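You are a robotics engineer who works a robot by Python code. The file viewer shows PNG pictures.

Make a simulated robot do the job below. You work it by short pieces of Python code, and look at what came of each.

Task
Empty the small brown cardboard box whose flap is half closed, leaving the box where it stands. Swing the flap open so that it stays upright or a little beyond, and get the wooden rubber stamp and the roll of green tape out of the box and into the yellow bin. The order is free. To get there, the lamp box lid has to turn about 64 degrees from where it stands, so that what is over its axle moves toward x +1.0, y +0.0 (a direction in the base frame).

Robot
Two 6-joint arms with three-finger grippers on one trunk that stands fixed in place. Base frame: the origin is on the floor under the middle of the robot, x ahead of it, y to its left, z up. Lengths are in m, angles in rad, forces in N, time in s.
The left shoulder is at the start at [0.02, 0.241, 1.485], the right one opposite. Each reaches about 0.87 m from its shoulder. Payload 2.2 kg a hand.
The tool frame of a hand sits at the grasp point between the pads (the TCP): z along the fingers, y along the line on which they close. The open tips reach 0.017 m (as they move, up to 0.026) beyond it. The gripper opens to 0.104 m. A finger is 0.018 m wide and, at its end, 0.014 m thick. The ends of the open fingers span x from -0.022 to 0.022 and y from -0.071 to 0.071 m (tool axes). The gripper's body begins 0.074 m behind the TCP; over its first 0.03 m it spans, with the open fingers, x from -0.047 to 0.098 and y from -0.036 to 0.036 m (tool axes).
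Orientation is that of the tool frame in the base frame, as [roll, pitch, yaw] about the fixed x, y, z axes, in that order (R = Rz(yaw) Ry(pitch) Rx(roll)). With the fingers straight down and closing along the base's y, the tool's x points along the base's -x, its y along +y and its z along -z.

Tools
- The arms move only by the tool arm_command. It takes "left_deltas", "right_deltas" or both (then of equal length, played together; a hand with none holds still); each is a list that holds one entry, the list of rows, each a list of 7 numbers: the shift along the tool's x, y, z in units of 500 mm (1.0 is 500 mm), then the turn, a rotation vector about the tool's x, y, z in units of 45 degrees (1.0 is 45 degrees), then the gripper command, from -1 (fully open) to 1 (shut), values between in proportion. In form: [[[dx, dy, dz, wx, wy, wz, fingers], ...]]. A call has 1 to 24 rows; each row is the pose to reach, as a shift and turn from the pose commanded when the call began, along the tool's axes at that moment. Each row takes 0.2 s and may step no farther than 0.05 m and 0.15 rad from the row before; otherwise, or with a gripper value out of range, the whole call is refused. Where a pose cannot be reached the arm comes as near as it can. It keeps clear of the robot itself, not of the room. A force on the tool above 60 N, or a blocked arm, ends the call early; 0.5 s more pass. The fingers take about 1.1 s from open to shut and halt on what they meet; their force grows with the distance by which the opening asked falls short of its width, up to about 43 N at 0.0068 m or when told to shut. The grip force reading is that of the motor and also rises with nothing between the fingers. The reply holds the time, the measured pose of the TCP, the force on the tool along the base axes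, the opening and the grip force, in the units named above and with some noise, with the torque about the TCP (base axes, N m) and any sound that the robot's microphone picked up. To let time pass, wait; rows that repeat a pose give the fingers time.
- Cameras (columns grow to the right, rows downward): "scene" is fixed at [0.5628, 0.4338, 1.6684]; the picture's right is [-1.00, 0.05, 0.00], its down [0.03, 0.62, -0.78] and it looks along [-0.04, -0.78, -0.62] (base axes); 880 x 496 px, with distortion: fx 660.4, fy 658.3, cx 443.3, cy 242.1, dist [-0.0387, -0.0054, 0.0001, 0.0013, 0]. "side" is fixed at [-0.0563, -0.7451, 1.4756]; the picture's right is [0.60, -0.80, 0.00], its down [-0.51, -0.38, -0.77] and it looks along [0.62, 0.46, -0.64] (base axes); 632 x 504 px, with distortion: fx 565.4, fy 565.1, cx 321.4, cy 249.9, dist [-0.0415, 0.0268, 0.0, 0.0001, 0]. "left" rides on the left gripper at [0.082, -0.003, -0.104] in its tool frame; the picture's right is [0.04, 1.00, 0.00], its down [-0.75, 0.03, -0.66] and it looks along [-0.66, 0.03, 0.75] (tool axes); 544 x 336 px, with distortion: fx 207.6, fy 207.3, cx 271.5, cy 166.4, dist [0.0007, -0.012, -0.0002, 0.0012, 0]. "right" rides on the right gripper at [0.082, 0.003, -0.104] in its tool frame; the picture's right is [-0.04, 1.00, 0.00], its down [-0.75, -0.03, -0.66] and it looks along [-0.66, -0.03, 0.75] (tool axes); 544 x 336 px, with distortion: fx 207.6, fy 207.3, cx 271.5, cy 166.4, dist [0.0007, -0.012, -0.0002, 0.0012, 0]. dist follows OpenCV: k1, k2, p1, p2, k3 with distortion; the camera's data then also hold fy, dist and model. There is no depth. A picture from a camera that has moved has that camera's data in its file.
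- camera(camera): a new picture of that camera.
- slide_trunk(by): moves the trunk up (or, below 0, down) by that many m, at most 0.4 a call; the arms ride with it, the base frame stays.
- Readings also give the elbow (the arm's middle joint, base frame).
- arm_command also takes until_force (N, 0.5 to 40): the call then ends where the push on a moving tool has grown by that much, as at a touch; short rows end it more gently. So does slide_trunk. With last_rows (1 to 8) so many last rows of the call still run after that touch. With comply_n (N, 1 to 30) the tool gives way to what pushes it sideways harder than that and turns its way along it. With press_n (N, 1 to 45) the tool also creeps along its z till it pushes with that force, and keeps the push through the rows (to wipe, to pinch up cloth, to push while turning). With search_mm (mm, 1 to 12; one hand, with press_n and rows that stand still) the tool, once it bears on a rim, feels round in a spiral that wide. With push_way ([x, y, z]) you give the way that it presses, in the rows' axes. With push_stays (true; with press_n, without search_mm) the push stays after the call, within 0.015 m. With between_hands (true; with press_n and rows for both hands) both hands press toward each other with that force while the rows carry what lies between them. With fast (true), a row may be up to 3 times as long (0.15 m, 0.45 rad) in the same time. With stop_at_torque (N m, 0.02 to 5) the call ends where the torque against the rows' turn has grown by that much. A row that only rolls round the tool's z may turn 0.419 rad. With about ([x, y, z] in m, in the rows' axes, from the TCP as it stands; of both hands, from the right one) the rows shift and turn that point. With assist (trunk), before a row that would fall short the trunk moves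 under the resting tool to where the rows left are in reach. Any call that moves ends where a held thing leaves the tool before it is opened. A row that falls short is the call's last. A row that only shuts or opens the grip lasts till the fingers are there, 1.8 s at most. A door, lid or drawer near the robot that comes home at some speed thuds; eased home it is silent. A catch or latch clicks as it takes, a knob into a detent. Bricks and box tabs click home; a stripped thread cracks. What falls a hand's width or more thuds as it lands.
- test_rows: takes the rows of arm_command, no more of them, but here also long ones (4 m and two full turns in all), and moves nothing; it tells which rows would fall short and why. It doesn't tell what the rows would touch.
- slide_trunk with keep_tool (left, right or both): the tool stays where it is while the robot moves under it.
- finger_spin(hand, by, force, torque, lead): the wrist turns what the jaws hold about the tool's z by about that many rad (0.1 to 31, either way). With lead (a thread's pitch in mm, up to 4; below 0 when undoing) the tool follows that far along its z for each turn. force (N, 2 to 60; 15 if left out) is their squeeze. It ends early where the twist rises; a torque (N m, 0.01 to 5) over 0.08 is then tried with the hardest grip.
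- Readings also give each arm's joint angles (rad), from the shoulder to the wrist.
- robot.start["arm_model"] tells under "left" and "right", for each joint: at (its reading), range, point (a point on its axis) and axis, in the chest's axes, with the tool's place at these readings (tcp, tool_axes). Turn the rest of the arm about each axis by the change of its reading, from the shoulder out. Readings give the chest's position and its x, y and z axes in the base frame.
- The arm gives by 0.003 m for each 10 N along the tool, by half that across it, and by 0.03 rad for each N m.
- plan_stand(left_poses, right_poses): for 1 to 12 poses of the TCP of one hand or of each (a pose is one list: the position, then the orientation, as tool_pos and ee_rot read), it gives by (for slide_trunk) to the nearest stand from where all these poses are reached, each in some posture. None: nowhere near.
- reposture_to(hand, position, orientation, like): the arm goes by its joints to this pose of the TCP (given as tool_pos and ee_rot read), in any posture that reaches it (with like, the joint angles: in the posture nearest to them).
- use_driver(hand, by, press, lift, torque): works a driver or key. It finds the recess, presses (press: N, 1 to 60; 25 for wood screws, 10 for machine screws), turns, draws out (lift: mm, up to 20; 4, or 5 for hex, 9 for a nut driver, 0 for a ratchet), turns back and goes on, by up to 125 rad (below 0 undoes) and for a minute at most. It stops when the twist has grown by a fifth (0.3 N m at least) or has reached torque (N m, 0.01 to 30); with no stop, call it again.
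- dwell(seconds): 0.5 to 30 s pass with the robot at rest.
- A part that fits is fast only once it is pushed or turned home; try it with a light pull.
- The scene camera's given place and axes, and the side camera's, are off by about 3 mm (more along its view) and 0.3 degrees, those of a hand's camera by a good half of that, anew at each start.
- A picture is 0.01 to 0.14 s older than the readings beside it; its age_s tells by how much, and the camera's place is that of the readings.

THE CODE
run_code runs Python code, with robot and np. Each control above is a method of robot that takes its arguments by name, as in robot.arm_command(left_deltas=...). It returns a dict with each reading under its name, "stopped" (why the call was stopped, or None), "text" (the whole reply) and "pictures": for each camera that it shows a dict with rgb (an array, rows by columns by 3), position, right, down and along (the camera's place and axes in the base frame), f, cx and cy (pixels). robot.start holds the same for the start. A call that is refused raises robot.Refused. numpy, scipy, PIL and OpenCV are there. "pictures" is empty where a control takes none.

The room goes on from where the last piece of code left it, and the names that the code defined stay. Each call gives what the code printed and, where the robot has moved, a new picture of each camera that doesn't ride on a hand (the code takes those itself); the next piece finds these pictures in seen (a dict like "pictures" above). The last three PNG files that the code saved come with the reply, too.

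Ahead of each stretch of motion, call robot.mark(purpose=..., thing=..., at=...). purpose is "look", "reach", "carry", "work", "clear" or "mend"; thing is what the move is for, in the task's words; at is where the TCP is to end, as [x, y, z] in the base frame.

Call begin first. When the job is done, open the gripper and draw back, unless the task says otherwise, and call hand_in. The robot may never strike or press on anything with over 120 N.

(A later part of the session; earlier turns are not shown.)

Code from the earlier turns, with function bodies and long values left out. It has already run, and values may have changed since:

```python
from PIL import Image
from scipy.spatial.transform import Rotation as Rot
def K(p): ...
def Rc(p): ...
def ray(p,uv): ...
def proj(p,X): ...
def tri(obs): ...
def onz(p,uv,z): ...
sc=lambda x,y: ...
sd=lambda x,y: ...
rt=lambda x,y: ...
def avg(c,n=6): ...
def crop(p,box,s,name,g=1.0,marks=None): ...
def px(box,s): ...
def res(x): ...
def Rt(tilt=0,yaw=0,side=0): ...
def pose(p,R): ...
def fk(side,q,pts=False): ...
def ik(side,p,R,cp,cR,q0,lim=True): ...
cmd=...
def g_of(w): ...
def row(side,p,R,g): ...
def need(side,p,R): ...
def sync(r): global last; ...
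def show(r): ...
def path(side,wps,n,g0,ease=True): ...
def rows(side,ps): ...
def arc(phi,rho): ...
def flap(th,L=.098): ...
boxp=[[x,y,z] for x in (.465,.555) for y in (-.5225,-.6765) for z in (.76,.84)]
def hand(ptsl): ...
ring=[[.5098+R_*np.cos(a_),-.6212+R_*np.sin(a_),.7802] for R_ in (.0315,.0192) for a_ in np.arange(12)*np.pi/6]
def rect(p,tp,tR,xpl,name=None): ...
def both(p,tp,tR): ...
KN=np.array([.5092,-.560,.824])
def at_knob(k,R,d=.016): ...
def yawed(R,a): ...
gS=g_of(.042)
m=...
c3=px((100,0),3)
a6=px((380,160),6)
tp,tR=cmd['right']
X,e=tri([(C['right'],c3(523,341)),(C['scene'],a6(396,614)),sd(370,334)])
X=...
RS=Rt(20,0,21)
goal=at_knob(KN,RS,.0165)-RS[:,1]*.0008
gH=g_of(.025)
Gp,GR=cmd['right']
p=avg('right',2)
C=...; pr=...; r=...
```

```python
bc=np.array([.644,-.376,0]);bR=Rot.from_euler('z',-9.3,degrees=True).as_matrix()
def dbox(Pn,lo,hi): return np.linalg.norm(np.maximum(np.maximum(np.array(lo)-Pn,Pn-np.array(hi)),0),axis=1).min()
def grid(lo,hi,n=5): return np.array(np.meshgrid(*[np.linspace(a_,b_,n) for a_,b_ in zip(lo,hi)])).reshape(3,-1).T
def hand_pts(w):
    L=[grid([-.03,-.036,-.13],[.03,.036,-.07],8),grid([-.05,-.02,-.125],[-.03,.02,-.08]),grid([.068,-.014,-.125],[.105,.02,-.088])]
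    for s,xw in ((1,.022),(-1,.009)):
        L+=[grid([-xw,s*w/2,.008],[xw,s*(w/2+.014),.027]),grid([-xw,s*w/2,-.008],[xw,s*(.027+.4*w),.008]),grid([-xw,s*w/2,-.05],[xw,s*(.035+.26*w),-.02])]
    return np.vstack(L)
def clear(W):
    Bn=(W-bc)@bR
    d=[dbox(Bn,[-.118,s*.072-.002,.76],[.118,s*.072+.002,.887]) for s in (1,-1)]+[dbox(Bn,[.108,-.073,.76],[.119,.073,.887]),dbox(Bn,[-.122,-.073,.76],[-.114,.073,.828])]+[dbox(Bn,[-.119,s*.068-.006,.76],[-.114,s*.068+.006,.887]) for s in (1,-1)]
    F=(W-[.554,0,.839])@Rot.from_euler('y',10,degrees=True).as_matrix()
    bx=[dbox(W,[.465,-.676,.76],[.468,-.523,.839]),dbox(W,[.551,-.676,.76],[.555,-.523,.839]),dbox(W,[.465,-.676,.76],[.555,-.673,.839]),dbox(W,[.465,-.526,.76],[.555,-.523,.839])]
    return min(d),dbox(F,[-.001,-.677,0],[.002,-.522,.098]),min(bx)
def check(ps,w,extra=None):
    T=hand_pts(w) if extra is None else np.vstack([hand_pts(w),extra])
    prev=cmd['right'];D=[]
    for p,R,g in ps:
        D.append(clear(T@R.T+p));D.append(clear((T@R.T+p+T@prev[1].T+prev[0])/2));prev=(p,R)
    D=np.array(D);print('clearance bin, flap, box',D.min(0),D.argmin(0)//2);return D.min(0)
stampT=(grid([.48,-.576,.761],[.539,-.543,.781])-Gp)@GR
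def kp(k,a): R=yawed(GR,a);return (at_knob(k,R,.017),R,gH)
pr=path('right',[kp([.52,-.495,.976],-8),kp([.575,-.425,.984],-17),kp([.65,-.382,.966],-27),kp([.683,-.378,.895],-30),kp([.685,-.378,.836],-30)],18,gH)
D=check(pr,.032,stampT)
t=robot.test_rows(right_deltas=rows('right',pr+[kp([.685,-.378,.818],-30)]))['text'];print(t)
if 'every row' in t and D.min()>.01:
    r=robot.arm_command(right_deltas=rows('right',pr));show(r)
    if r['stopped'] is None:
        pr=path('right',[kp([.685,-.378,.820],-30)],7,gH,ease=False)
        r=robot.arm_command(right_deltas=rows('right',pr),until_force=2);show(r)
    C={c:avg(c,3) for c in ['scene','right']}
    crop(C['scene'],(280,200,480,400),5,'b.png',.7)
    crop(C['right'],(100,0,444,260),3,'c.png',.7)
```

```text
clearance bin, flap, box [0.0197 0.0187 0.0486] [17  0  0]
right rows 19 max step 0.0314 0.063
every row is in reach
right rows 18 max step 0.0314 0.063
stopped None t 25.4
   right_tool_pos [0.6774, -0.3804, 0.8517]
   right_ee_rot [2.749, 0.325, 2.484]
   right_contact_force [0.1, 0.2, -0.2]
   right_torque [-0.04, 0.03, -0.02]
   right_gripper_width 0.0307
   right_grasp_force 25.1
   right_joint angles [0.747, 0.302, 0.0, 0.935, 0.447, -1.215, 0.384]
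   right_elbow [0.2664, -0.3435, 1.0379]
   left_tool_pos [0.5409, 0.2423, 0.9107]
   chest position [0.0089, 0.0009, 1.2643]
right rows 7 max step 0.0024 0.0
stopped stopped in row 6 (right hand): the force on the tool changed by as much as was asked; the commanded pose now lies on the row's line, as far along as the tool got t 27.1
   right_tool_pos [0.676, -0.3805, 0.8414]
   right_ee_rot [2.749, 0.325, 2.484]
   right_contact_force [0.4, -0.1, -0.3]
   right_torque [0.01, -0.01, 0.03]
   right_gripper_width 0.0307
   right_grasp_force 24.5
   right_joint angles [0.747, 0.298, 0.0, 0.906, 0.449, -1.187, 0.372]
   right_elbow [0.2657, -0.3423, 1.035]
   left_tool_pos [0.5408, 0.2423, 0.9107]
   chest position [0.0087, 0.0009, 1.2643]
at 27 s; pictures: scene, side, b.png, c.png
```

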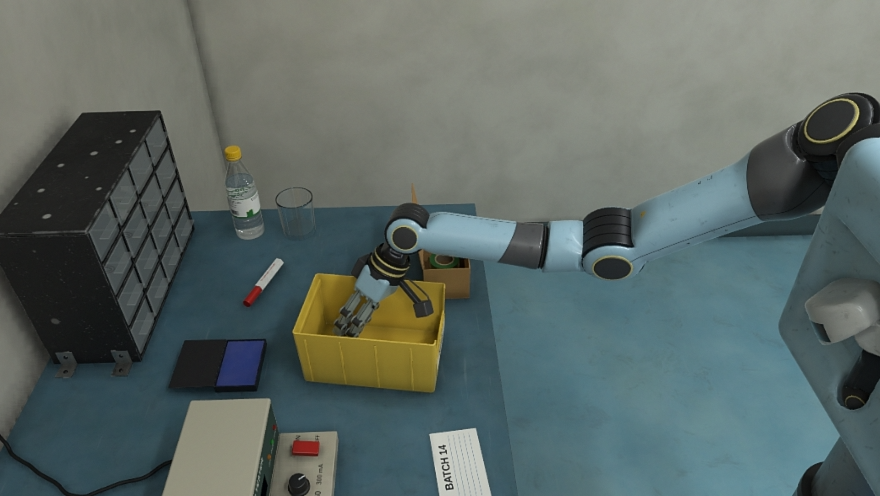

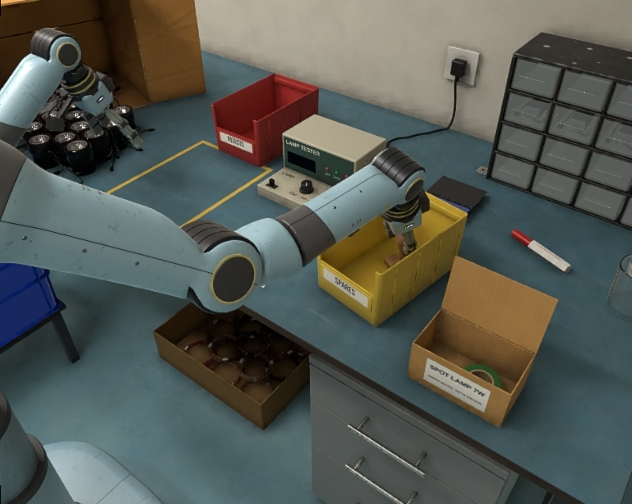

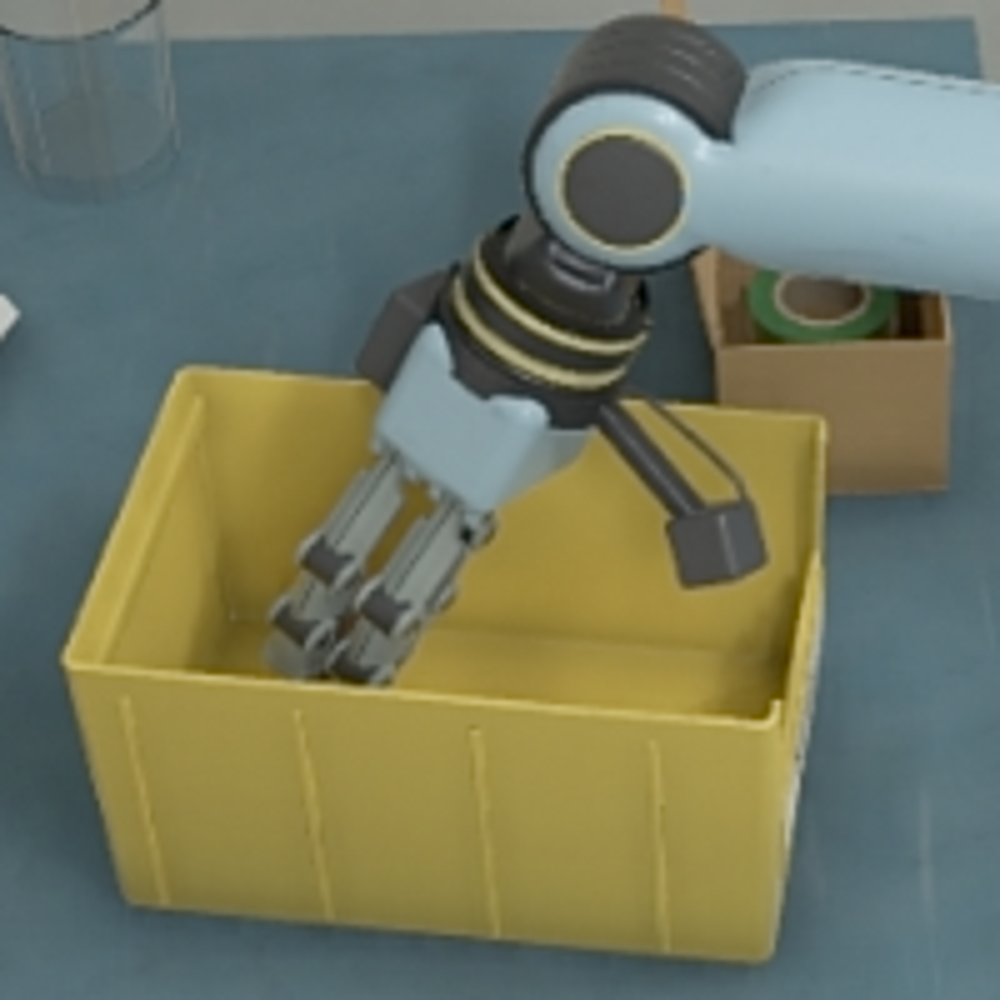

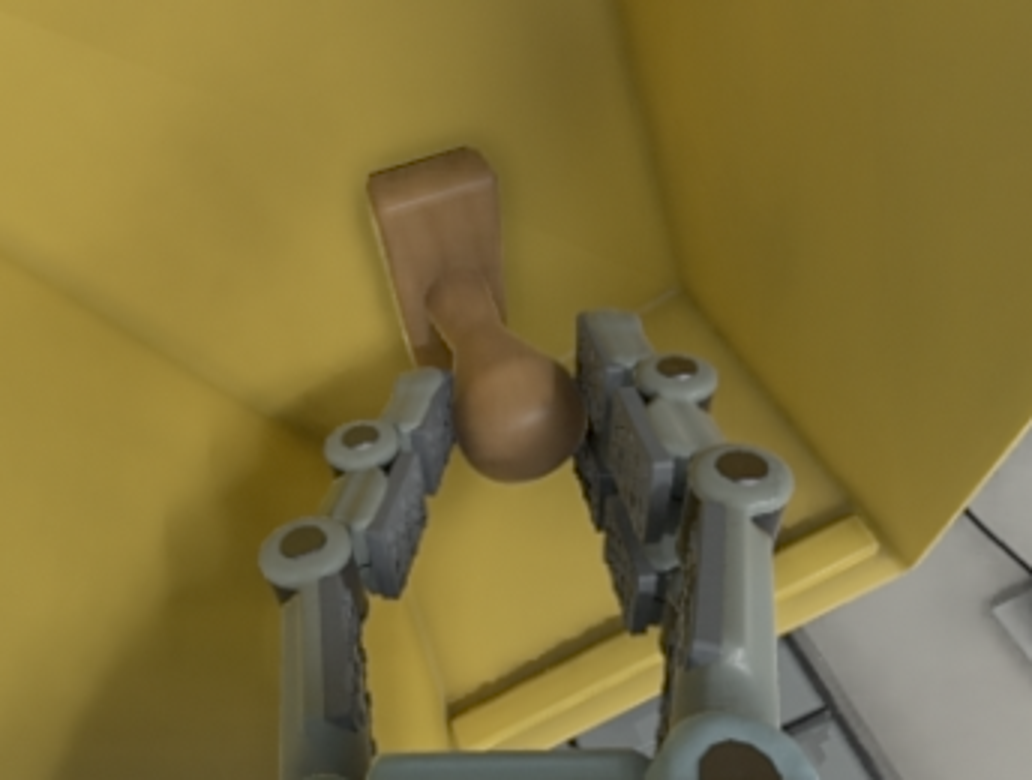

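```python
TC=np.array([.5098,-.6208]);RT=Rt(8)
def at_tape(c,ztip,R=RT): return np.array([c[0],c[1],ztip])+R[:,1]*.023-R[:,2]*.026
gO=g_of(.045);gT=g_of(.028)
p0,R_=cmd['right']
back=p0-R_[:,2]*.055
wp=[(back,R_,gO),([.60,-.41,.955],Rt(20,-20,12),gO),([.525,-.49,.965],Rt(15,-8,4),g_of(.036)),(at_tape(TC,.90)+[-.003,.012,0],Rt(9),gT),(at_tape(TC,.85),RT,gT),(at_tape(TC,.80),RT,gT)]
pr=path('right',wp,22,gO)
D=check(pr,.04)
t=robot.test_rows(right_deltas=rows('right',pr+[(at_tape(TC,.766),RT,gT)]))['text'];print(t)
if 'every row' in t and D.min()>.007:
    robot.mark(purpose='clear',thing='wooden rubber stamp',at=[float(v) for v in back])
    r=robot.arm_command(right_deltas=[[[0,0,0,0,0,0,gO]]+[[0,0,-d/.5,0,0,0,gO] for d in (.006,.019,.036,.055)]]);show(r)
    crop(avg('right',2),(100,0,444,260),2,'a.png',.7)
    robot.mark(purpose='reach',thing='roll of green tape',at=[float(v) for v in at_tape(TC,.767)])
    pr=path('right',wp[1:],18,gO)
    r=robot.arm_command(right_deltas=rows('right',pr));show(r)
    C={c:avg(c,3) for c in ['scene','side','right']}
    im=[]
    crop(C['scene'],(390,170,510,310),7,'b.png',.7,m);im.append(np.array(Image.open('b.png')))
    crop(C['side'],(430,290,550,430),7,'b.png',.7,m);im.append(np.array(Image.open('b.png')))
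    Image.fromarray(np.hstack(im)).save('b.png')
    crop(C['right'],(100,0,444,260),3,'c.png',.7,m)
```

```text
clearance bin, flap, box [0.0138 0.021  0.0141] [ 3 21 21]
right rows 23 max step 0.034 0.09
every row is in reach
stopped None t 28.8
   right_tool_pos [0.6525, -0.3879, 0.8904]
   right_ee_rot [2.749, 0.325, 2.484]
   right_contact_force [0.0, -0.1, 0.1]
   right_torque [-0.02, -0.02, -0.01]
   right_gripper_width 0.0453
   right_grasp_force 0.0
   right_joint angles [0.67, 0.356, 0.0, 1.169, 0.485, -1.363, 0.456]
   right_elbow [0.2424, -0.3626, 1.022]
   left_tool_pos [0.5409, 0.2424, 0.9107]
   chest position [0.0087, 0.001, 1.2643]
right rows 18 max step 0.0344 0.075
stopped None t 32.7
   right_tool_pos [0.5045, -0.5981, 0.8268]
   right_ee_rot [3.136, 0.139, -3.14]
   right_contact_force [0.2, -0.7, -0.7]
   right_torque [0.0, 0.02, -0.03]
   right_gripper_width 0.0273
   right_grasp_force 0.0
   right_joint angles [0.567, 0.702, 0.0, 0.946, 0.644, -1.473, -0.393]
   right_elbow [0.1877, -0.4614, 1.0495]
   left_tool_pos [0.5408, 0.2421, 0.9108]
   chest position [0.0087, 0.0007, 1.2643]
at 33 s; pictures: scene, side, a.png, b.png, c.png
```

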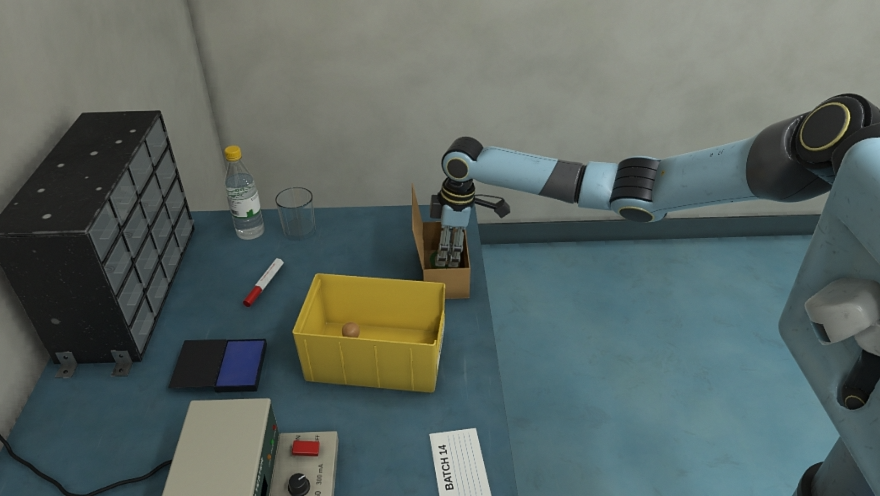

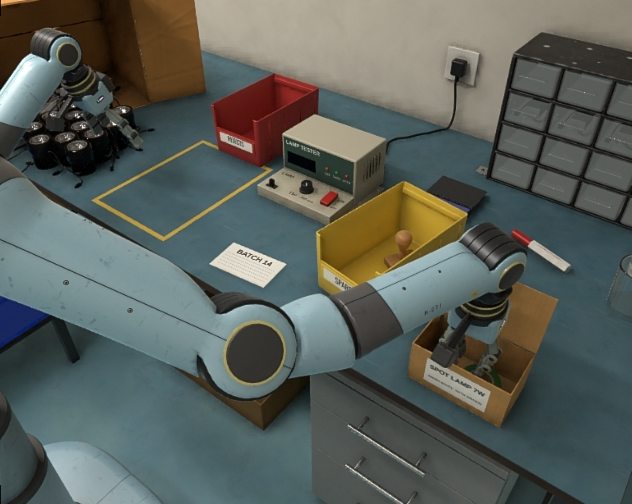

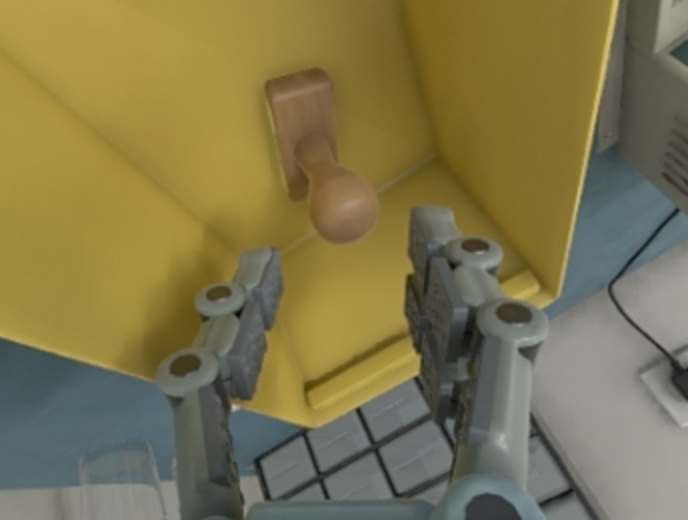

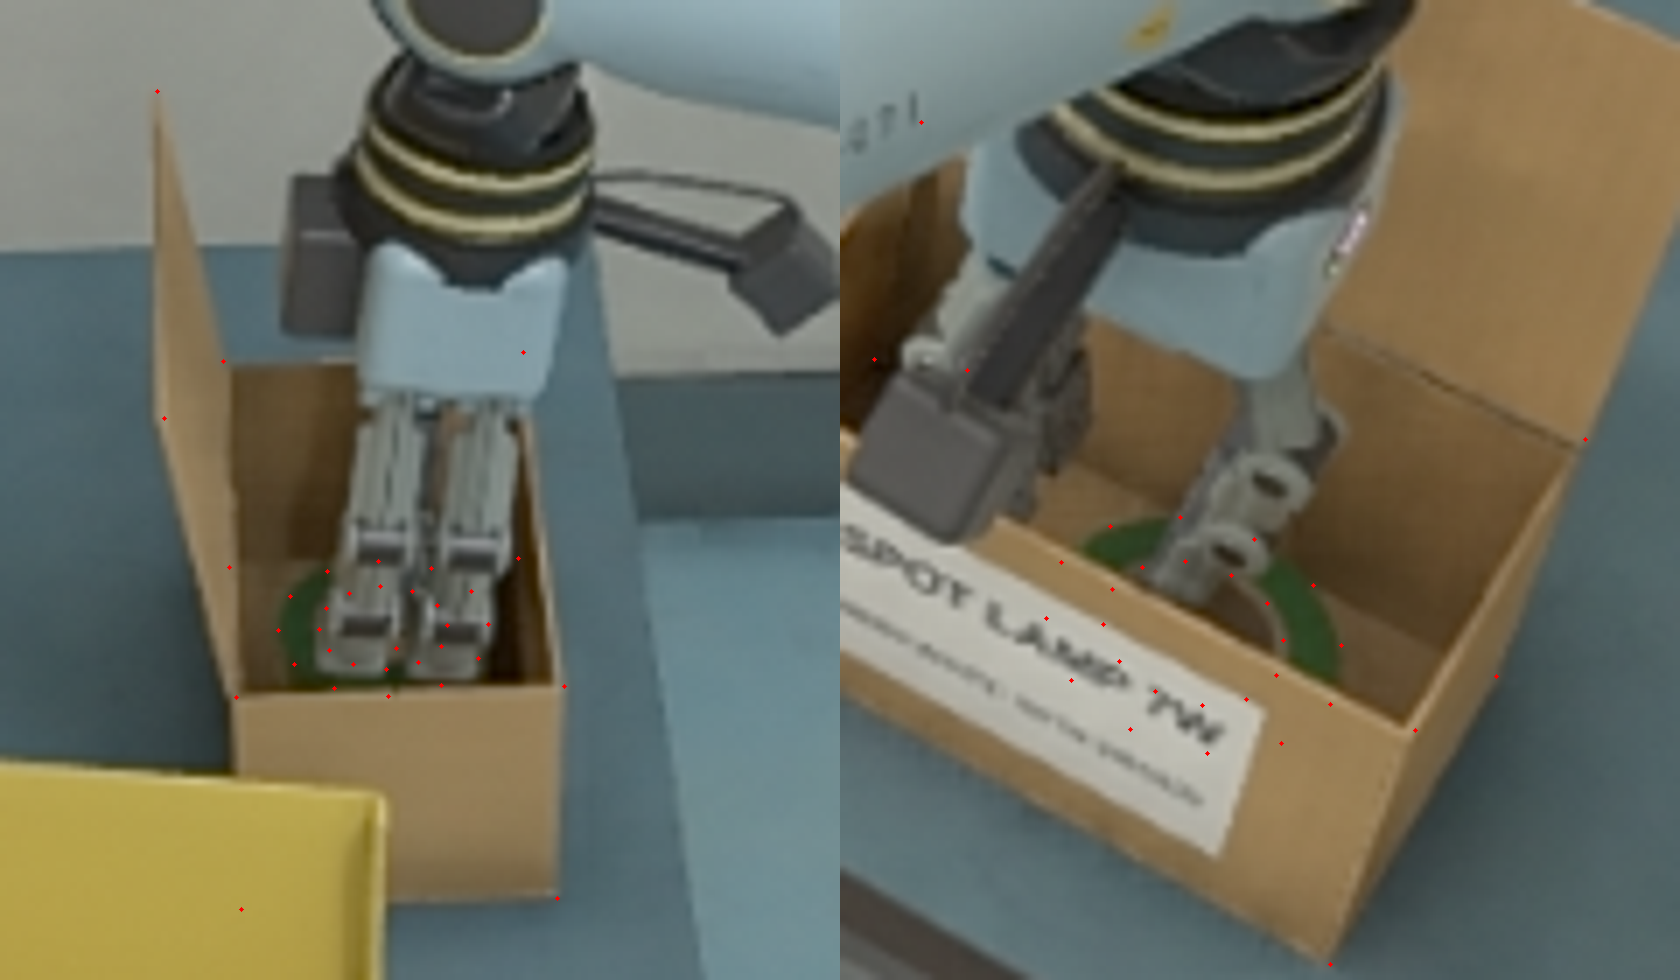

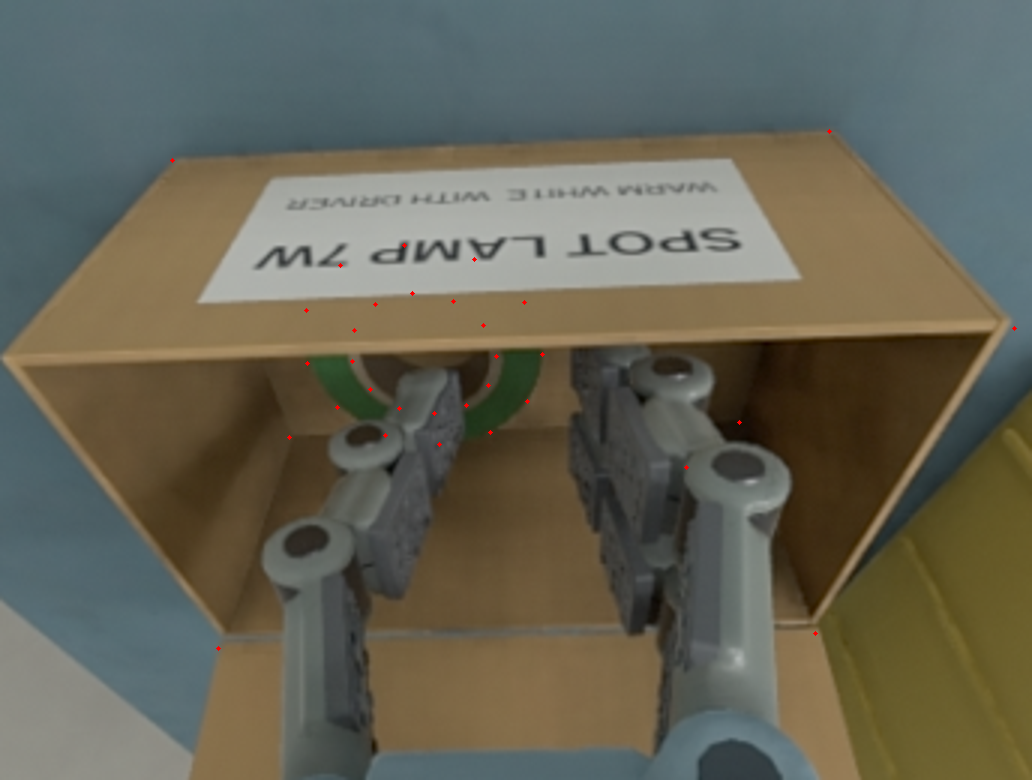

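```python
pr=path('right',[(at_tape(TC+[0,-.0005],.7665),RT,gT)],7,gT)
r=robot.arm_command(right_deltas=rows('right',pr),until_force=3);show(r)
gP=g_of(.008)
if r['right_tool_pos'][2]<.797:
    r=robot.arm_command(right_deltas=[[[0,0,0,0,0,0,gP]]]);show(r)
    Tp,TR=cmd['right']
    crop(avg('side',2),(430,290,550,430),6,'a.png',.7,m)
    if r['right_grasp_force']>8 and r['right_gripper_width']>.009:
        TB=np.array([.588,-.378])
        robot.mark(purpose='carry',thing='roll of green tape',at=[float(v) for v in at_tape(TB,.769,yawed(TR,-9))])
        pr=path('right',[(Tp+[0,0,.075],TR,gP),(Tp+[-.002,.008,.12],TR,gP)],8,gP)
        r=robot.arm_command(right_deltas=rows('right',pr));show(r)
        C={c:avg(c,3) for c in ['scene','side','right']}
        ringT=(np.array(ring)-Tp)@TR
        m2=np.array(boxp+flap(100)+hand(ringT))
        crop(C['side'],(400,270,570,430),6,'b.png',.7,m2)
        crop(C['right'],(100,0,444,260),3,'c.png',.7,m2)
```

```text
right rows 7 max step 0.0066 0.001
stopped None t 34.5
   right_tool_pos [0.508, -0.5985, 0.7922]
   right_ee_rot [-3.135, 0.137, 3.136]
   right_contact_force [-0.1, -0.7, 1.2]
   right_torque [0.02, -0.01, -0.01]
   right_gripper_width 0.0273
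   right_grasp_force 0.0
   right_joint angles [0.592, 0.658, 0.0, 0.824, 0.599, -1.379, -0.431]
   right_elbow [0.1995, -0.4494, 1.049]
   left_tool_pos [0.5408, 0.2422, 0.9107]
   chest position [0.0087, 0.0008, 1.2643]
stopped None t 35.8
   right_tool_pos [0.5079, -0.5986, 0.7921]
   right_ee_rot [-3.135, 0.137, 3.136]
   right_contact_force [0.5, -0.2, 1.4]
   right_torque [0.0, 0.01, -0.01]
   right_gripper_width 0.0156
   right_grasp_force 42.6
   right_joint angles [0.592, 0.658, 0.0, 0.822, 0.599, -1.377, -0.431]
   right_elbow [0.1995, -0.4494, 1.049]
   left_tool_pos [0.5407, 0.2423, 0.9107]
   chest position [0.0086, 0.001, 1.2643]
right rows 8 max step 0.02 0
stopped None t 37.9
   right_tool_pos [0.5054, -0.5905, 0.9121]
   right_ee_rot [-3.136, 0.136, 3.135]
   right_contact_force [0.6, 1.4, -0.5]
   right_torque [-0.03, 0.0, 0.0]
   right_gripper_width 0.0155
   right_grasp_force 42.7
   right_joint angles [0.578, 0.778, 0.0, 1.168, 0.698, -1.679, -0.276]
   right_elbow [0.1811, -0.4803, 1.0724]
   left_tool_pos [0.5408, 0.242, 0.9108]
   chest position [0.0087, 0.0007, 1.2643]
at 38 s; pictures: scene, side, a.png, b.png, c.png
```

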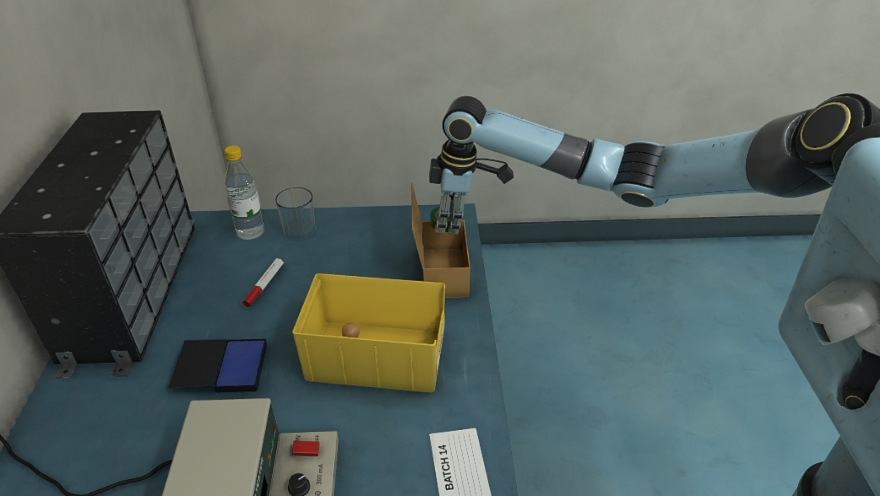

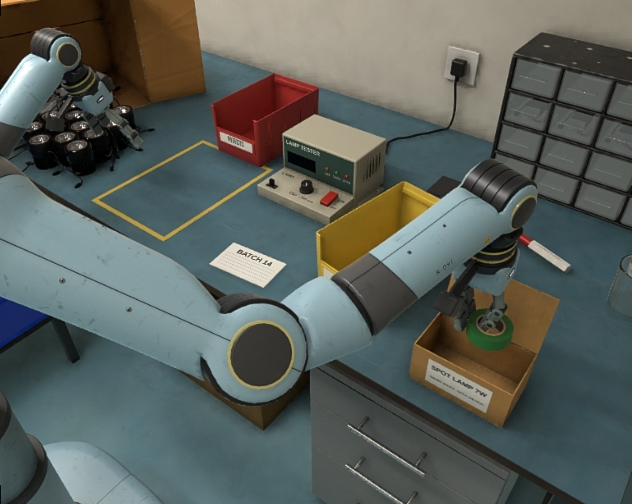

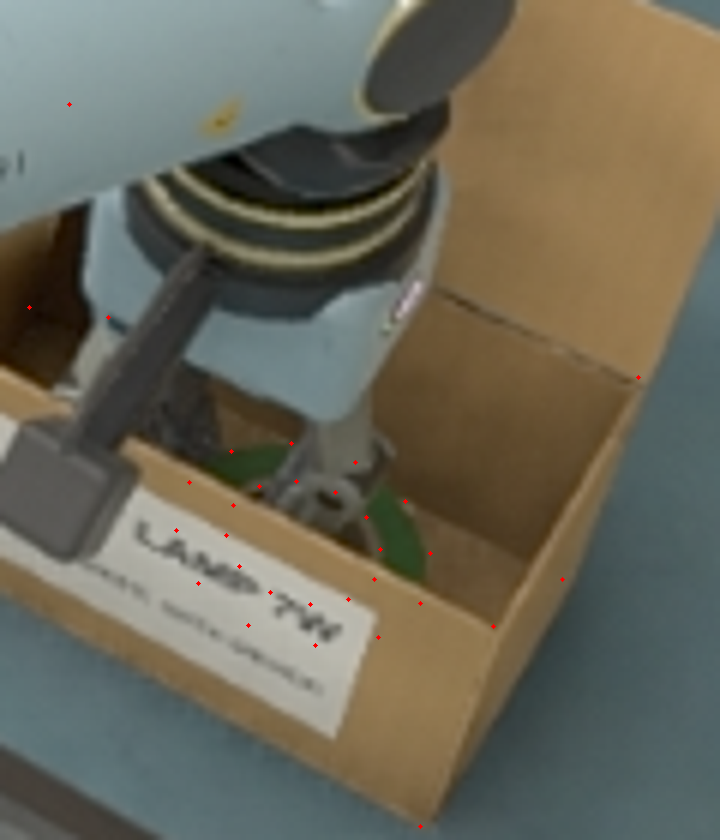

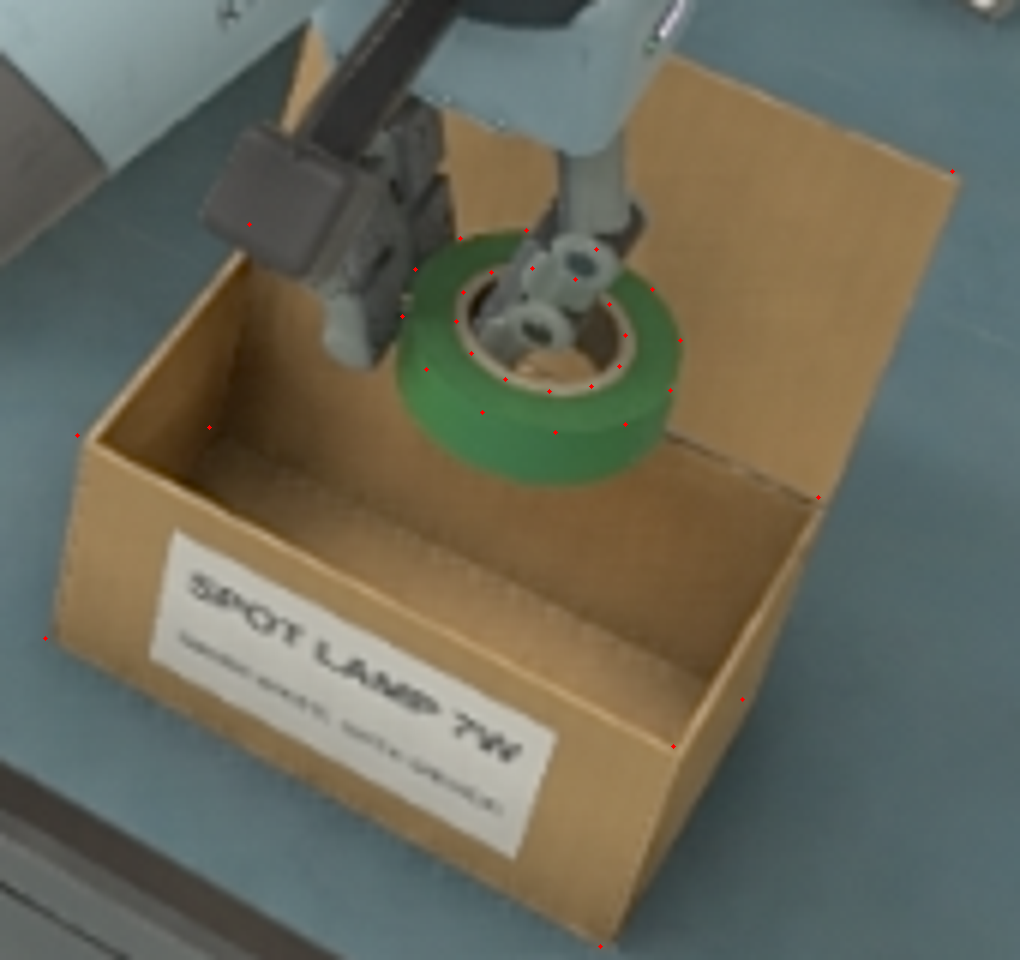

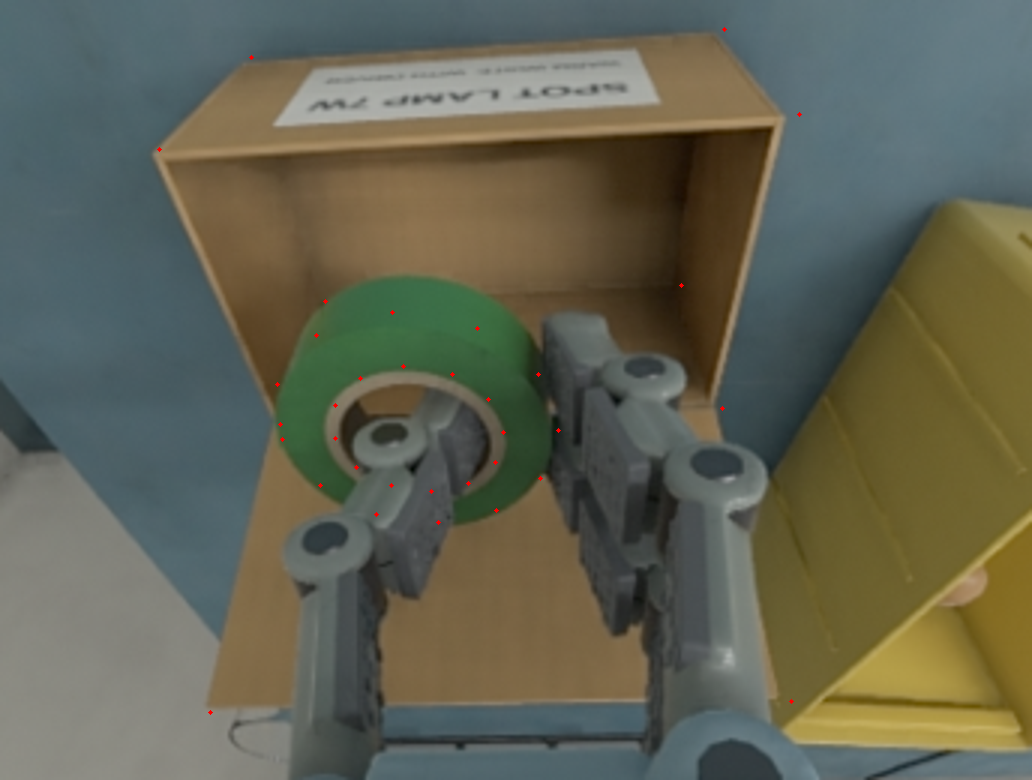

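```python
tapeT=(grid([.478,-.653,.759],[.542,-.589,.783])-Tp)@TR
RB=Rt(8,-9,3)
wp=[([.503,-.53,.94],Rt(10,-2),gP),([.535,-.43,.947],Rt(12,-6,1),gP),(at_tape(TB,.905,RB)+[-.008,0,0],Rt(11,-9,2),gP),(at_tape(TB,.85,RB),RB,gP),(at_tape(TB,.779,RB),RB,gP)]
pr=path('right',wp,18,gP)
D=check(pr,.016,tapeT)
t=robot.test_rows(right_deltas=rows('right',pr+[(at_tape(TB,.762,RB),RB,gP)]))['text'];print(t)
if 'every row' in t and D.min()>.01:
    r=robot.arm_command(right_deltas=rows('right',pr));show(r)
    if r['stopped'] is None:
        pr=path('right',[(at_tape(TB,.763,RB),RB,gP)],7,gP,ease=False)
        r=robot.arm_command(right_deltas=rows('right',pr),until_force=2);show(r)
    C={c:avg(c,3) for c in ['scene','right']}
    crop(C['scene'],(280,200,480,400),5,'b.png',.7)
    crop(C['right'],(100,0,444,260),3,'c.png',.7)
```

```text
clearance bin, flap, box [0.018  0.0137 0.0429] [9 6 0]
right rows 19 max step 0.0361 0.033
every row is in reach
right rows 18 max step 0.0361 0.033
stopped None t 42.0
   right_tool_pos [0.5856, -0.354, 0.8067]
   right_ee_rot [3.089, 0.137, 2.978]
   right_contact_force [0.7, 0.0, 0.1]
   right_torque [-0.01, 0.03, -0.01]
   right_gripper_width 0.0155
   right_grasp_force 42.6
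   right_joint angles [0.625, 0.236, 0.0, 1.1, 0.241, -1.564, 0.054]
   right_elbow [0.2408, -0.3207, 1.0021]
   left_tool_pos [0.5408, 0.2423, 0.9107]
   chest position [0.0087, 0.001, 1.2643]
right rows 7 max step 0.0024 0.0
stopped stopped in row 5 (right hand): the force on the tool changed by as much as was asked; the commanded pose now lies on the row's line, as far along as the tool got t 43.6
   right_tool_pos [0.5878, -0.3573, 0.7984]
   right_ee_rot [3.089, 0.137, 2.978]
   right_contact_force [0.0, -0.3, 0.0]
   right_torque [-0.03, -0.02, -0.02]
   right_gripper_width 0.0155
   right_grasp_force 42.2
   right_joint angles [0.63, 0.234, 0.0, 1.065, 0.239, -1.534, 0.047]
   right_elbow [0.2402, -0.3225, 1.0015]
   left_tool_pos [0.5407, 0.2423, 0.9107]
   chest position [0.0086, 0.001, 1.2643]
at 44 s; pictures: scene, side, b.png, c.png
```

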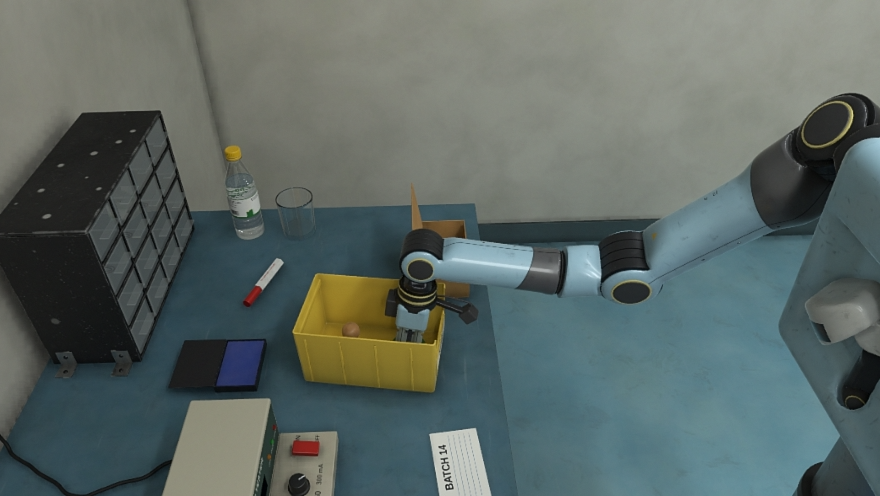

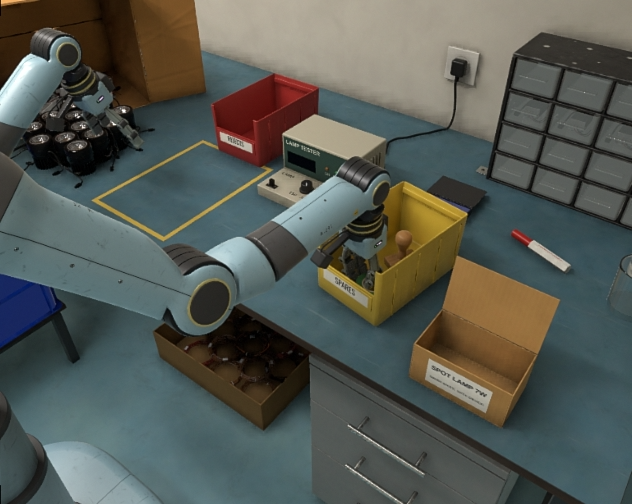

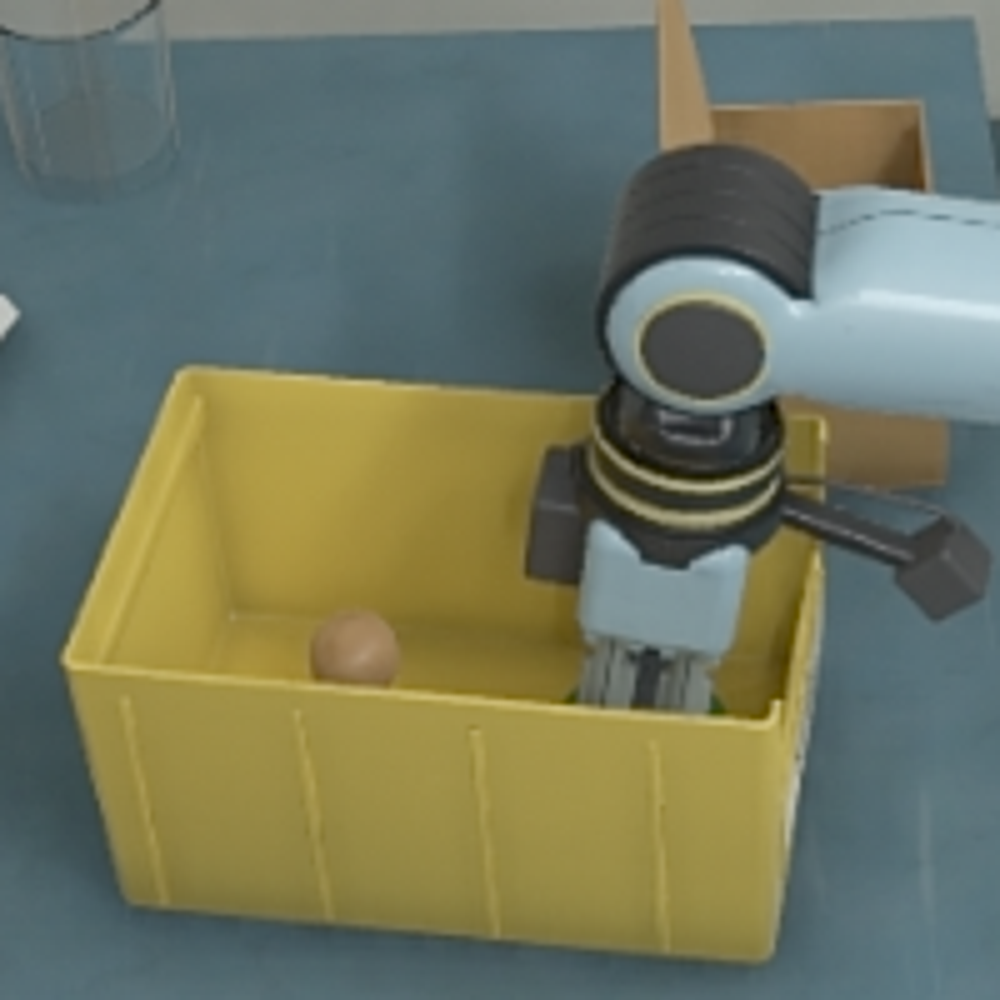

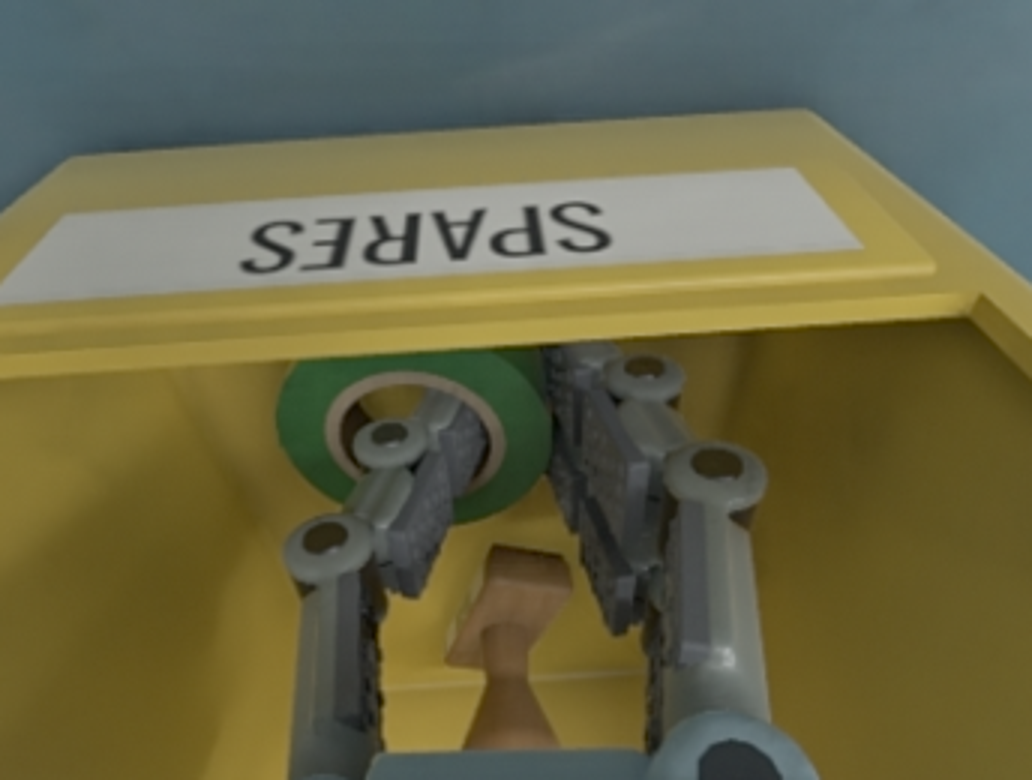

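```python
p0,R_=cmd['right'];gR=g_of(.029)
end=np.array([.50,-.36,1.01])
pr=[(p0,R_,gR)]+path('right',[(p0+[-.003,0,.05],R_,gR),(p0+[-.015,0,.125],Rt(14,-9,2),gR),(end,Rt(28,-9),-1)],12,gR)
check(pr,.03)
t=robot.test_rows(right_deltas=rows('right',pr))['text'];print(t)
if 'every row' in t:
    robot.mark(purpose='clear',thing='roll of green tape',at=[float(v) for v in end])
    r=robot.arm_command(right_deltas=rows('right',pr));show(r)
    C={c:avg(c,3) for c in ['scene','side','right']}
    m=np.array(boxp+flap(100))
    crop(C['scene'],(280,160,500,400),4,'a.png',.7,m)
    crop(C['side'],(300,170,580,435),4,'b.png',.7,m)
    crop(C['right'],(0,0,544,336),2,'c.png',.7)
```

```text
clearance bin, flap, box [0.0189 0.12   0.1236] [0 4 0]
right rows 13 max step 0.0263 0.051
every row is in reach
right rows 13 max step 0.0263 0.051
stopped None t 46.9
   right_tool_pos [0.4995, -0.3606, 1.01]
   right_ee_rot [-3.141, 0.493, 2.988]
   right_contact_force [0.2, 0.0, 0.2]
   right_torque [0.0, -0.01, -0.03]
   right_gripper_width 0.1037
   right_grasp_force 0.0
   right_joint angles [0.387, 0.496, 0.0, 2.068, 0.442, -1.888, 0.353]
   right_elbow [0.1625, -0.4044, 0.9916]
   left_tool_pos [0.541, 0.2428, 0.9092]
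   chest position [0.0088, 0.001, 1.2643]
at 47 s; pictures: scene, side, a.png, b.png, c.png
```

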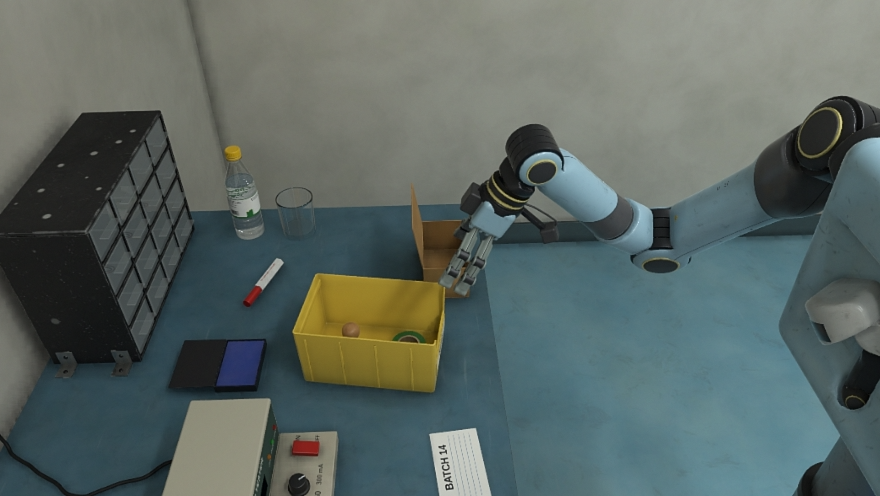

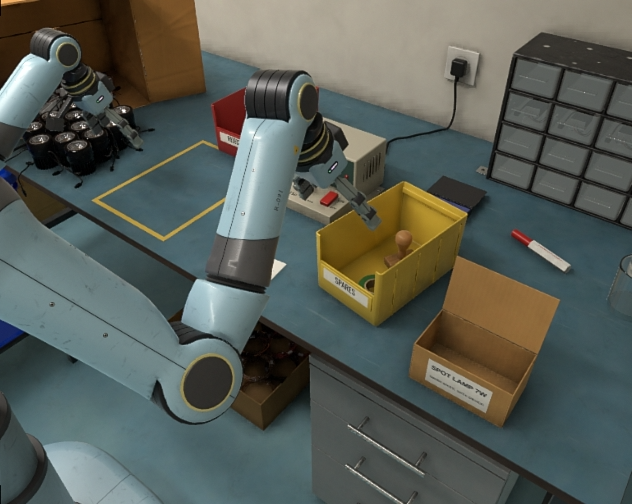

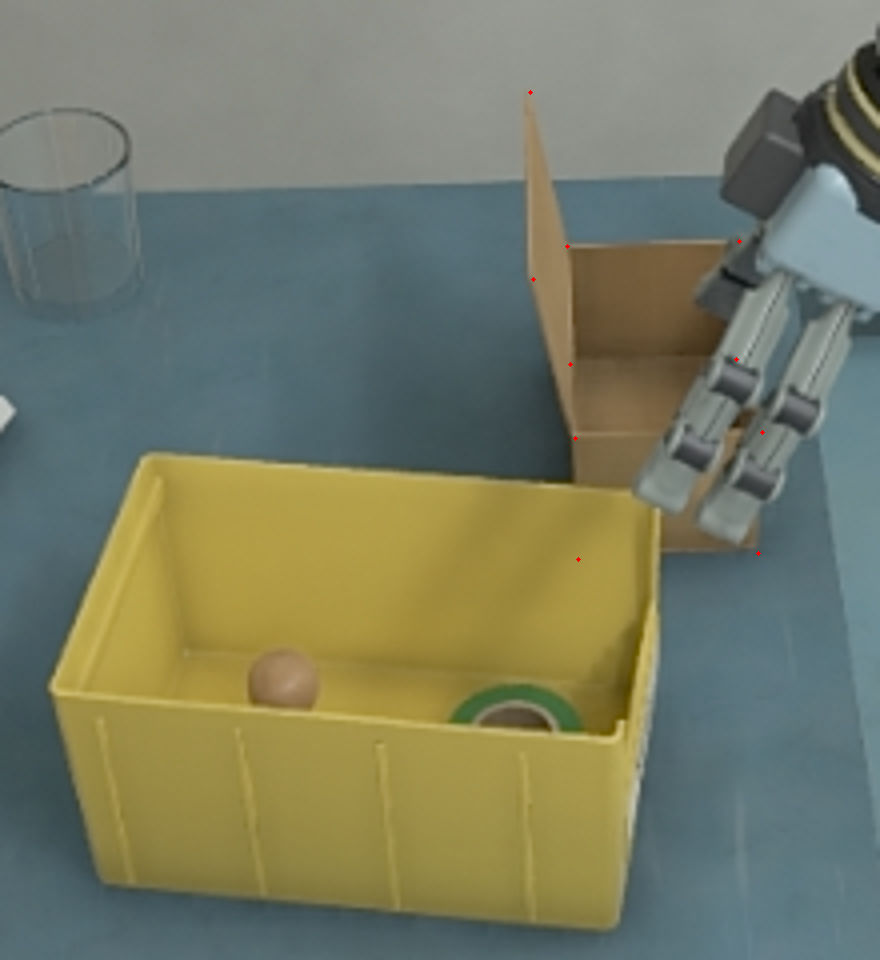

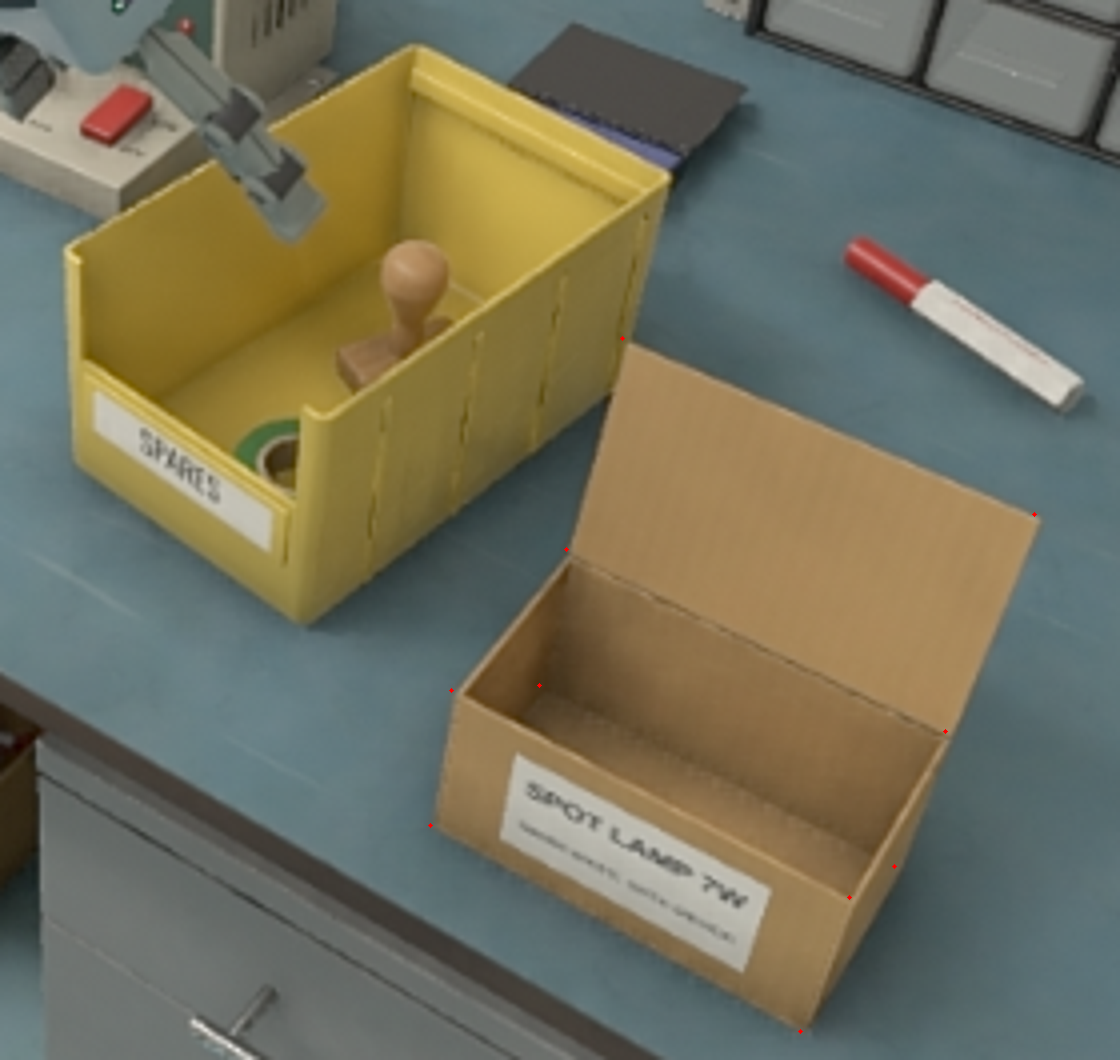

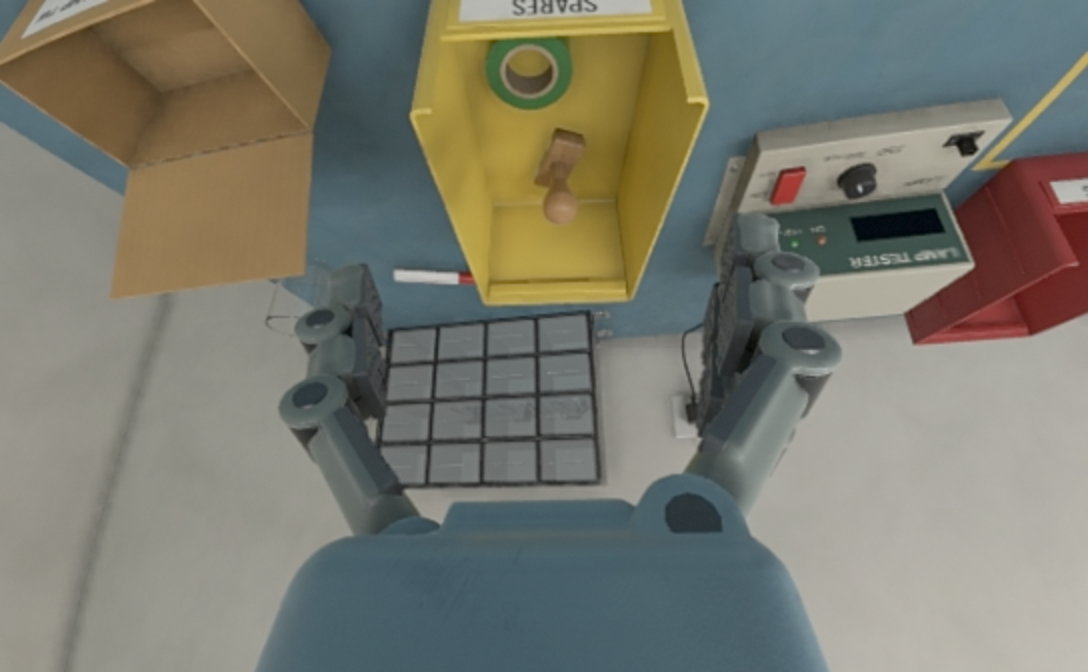

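Request:
hand_in()

```text
Handed in.
```

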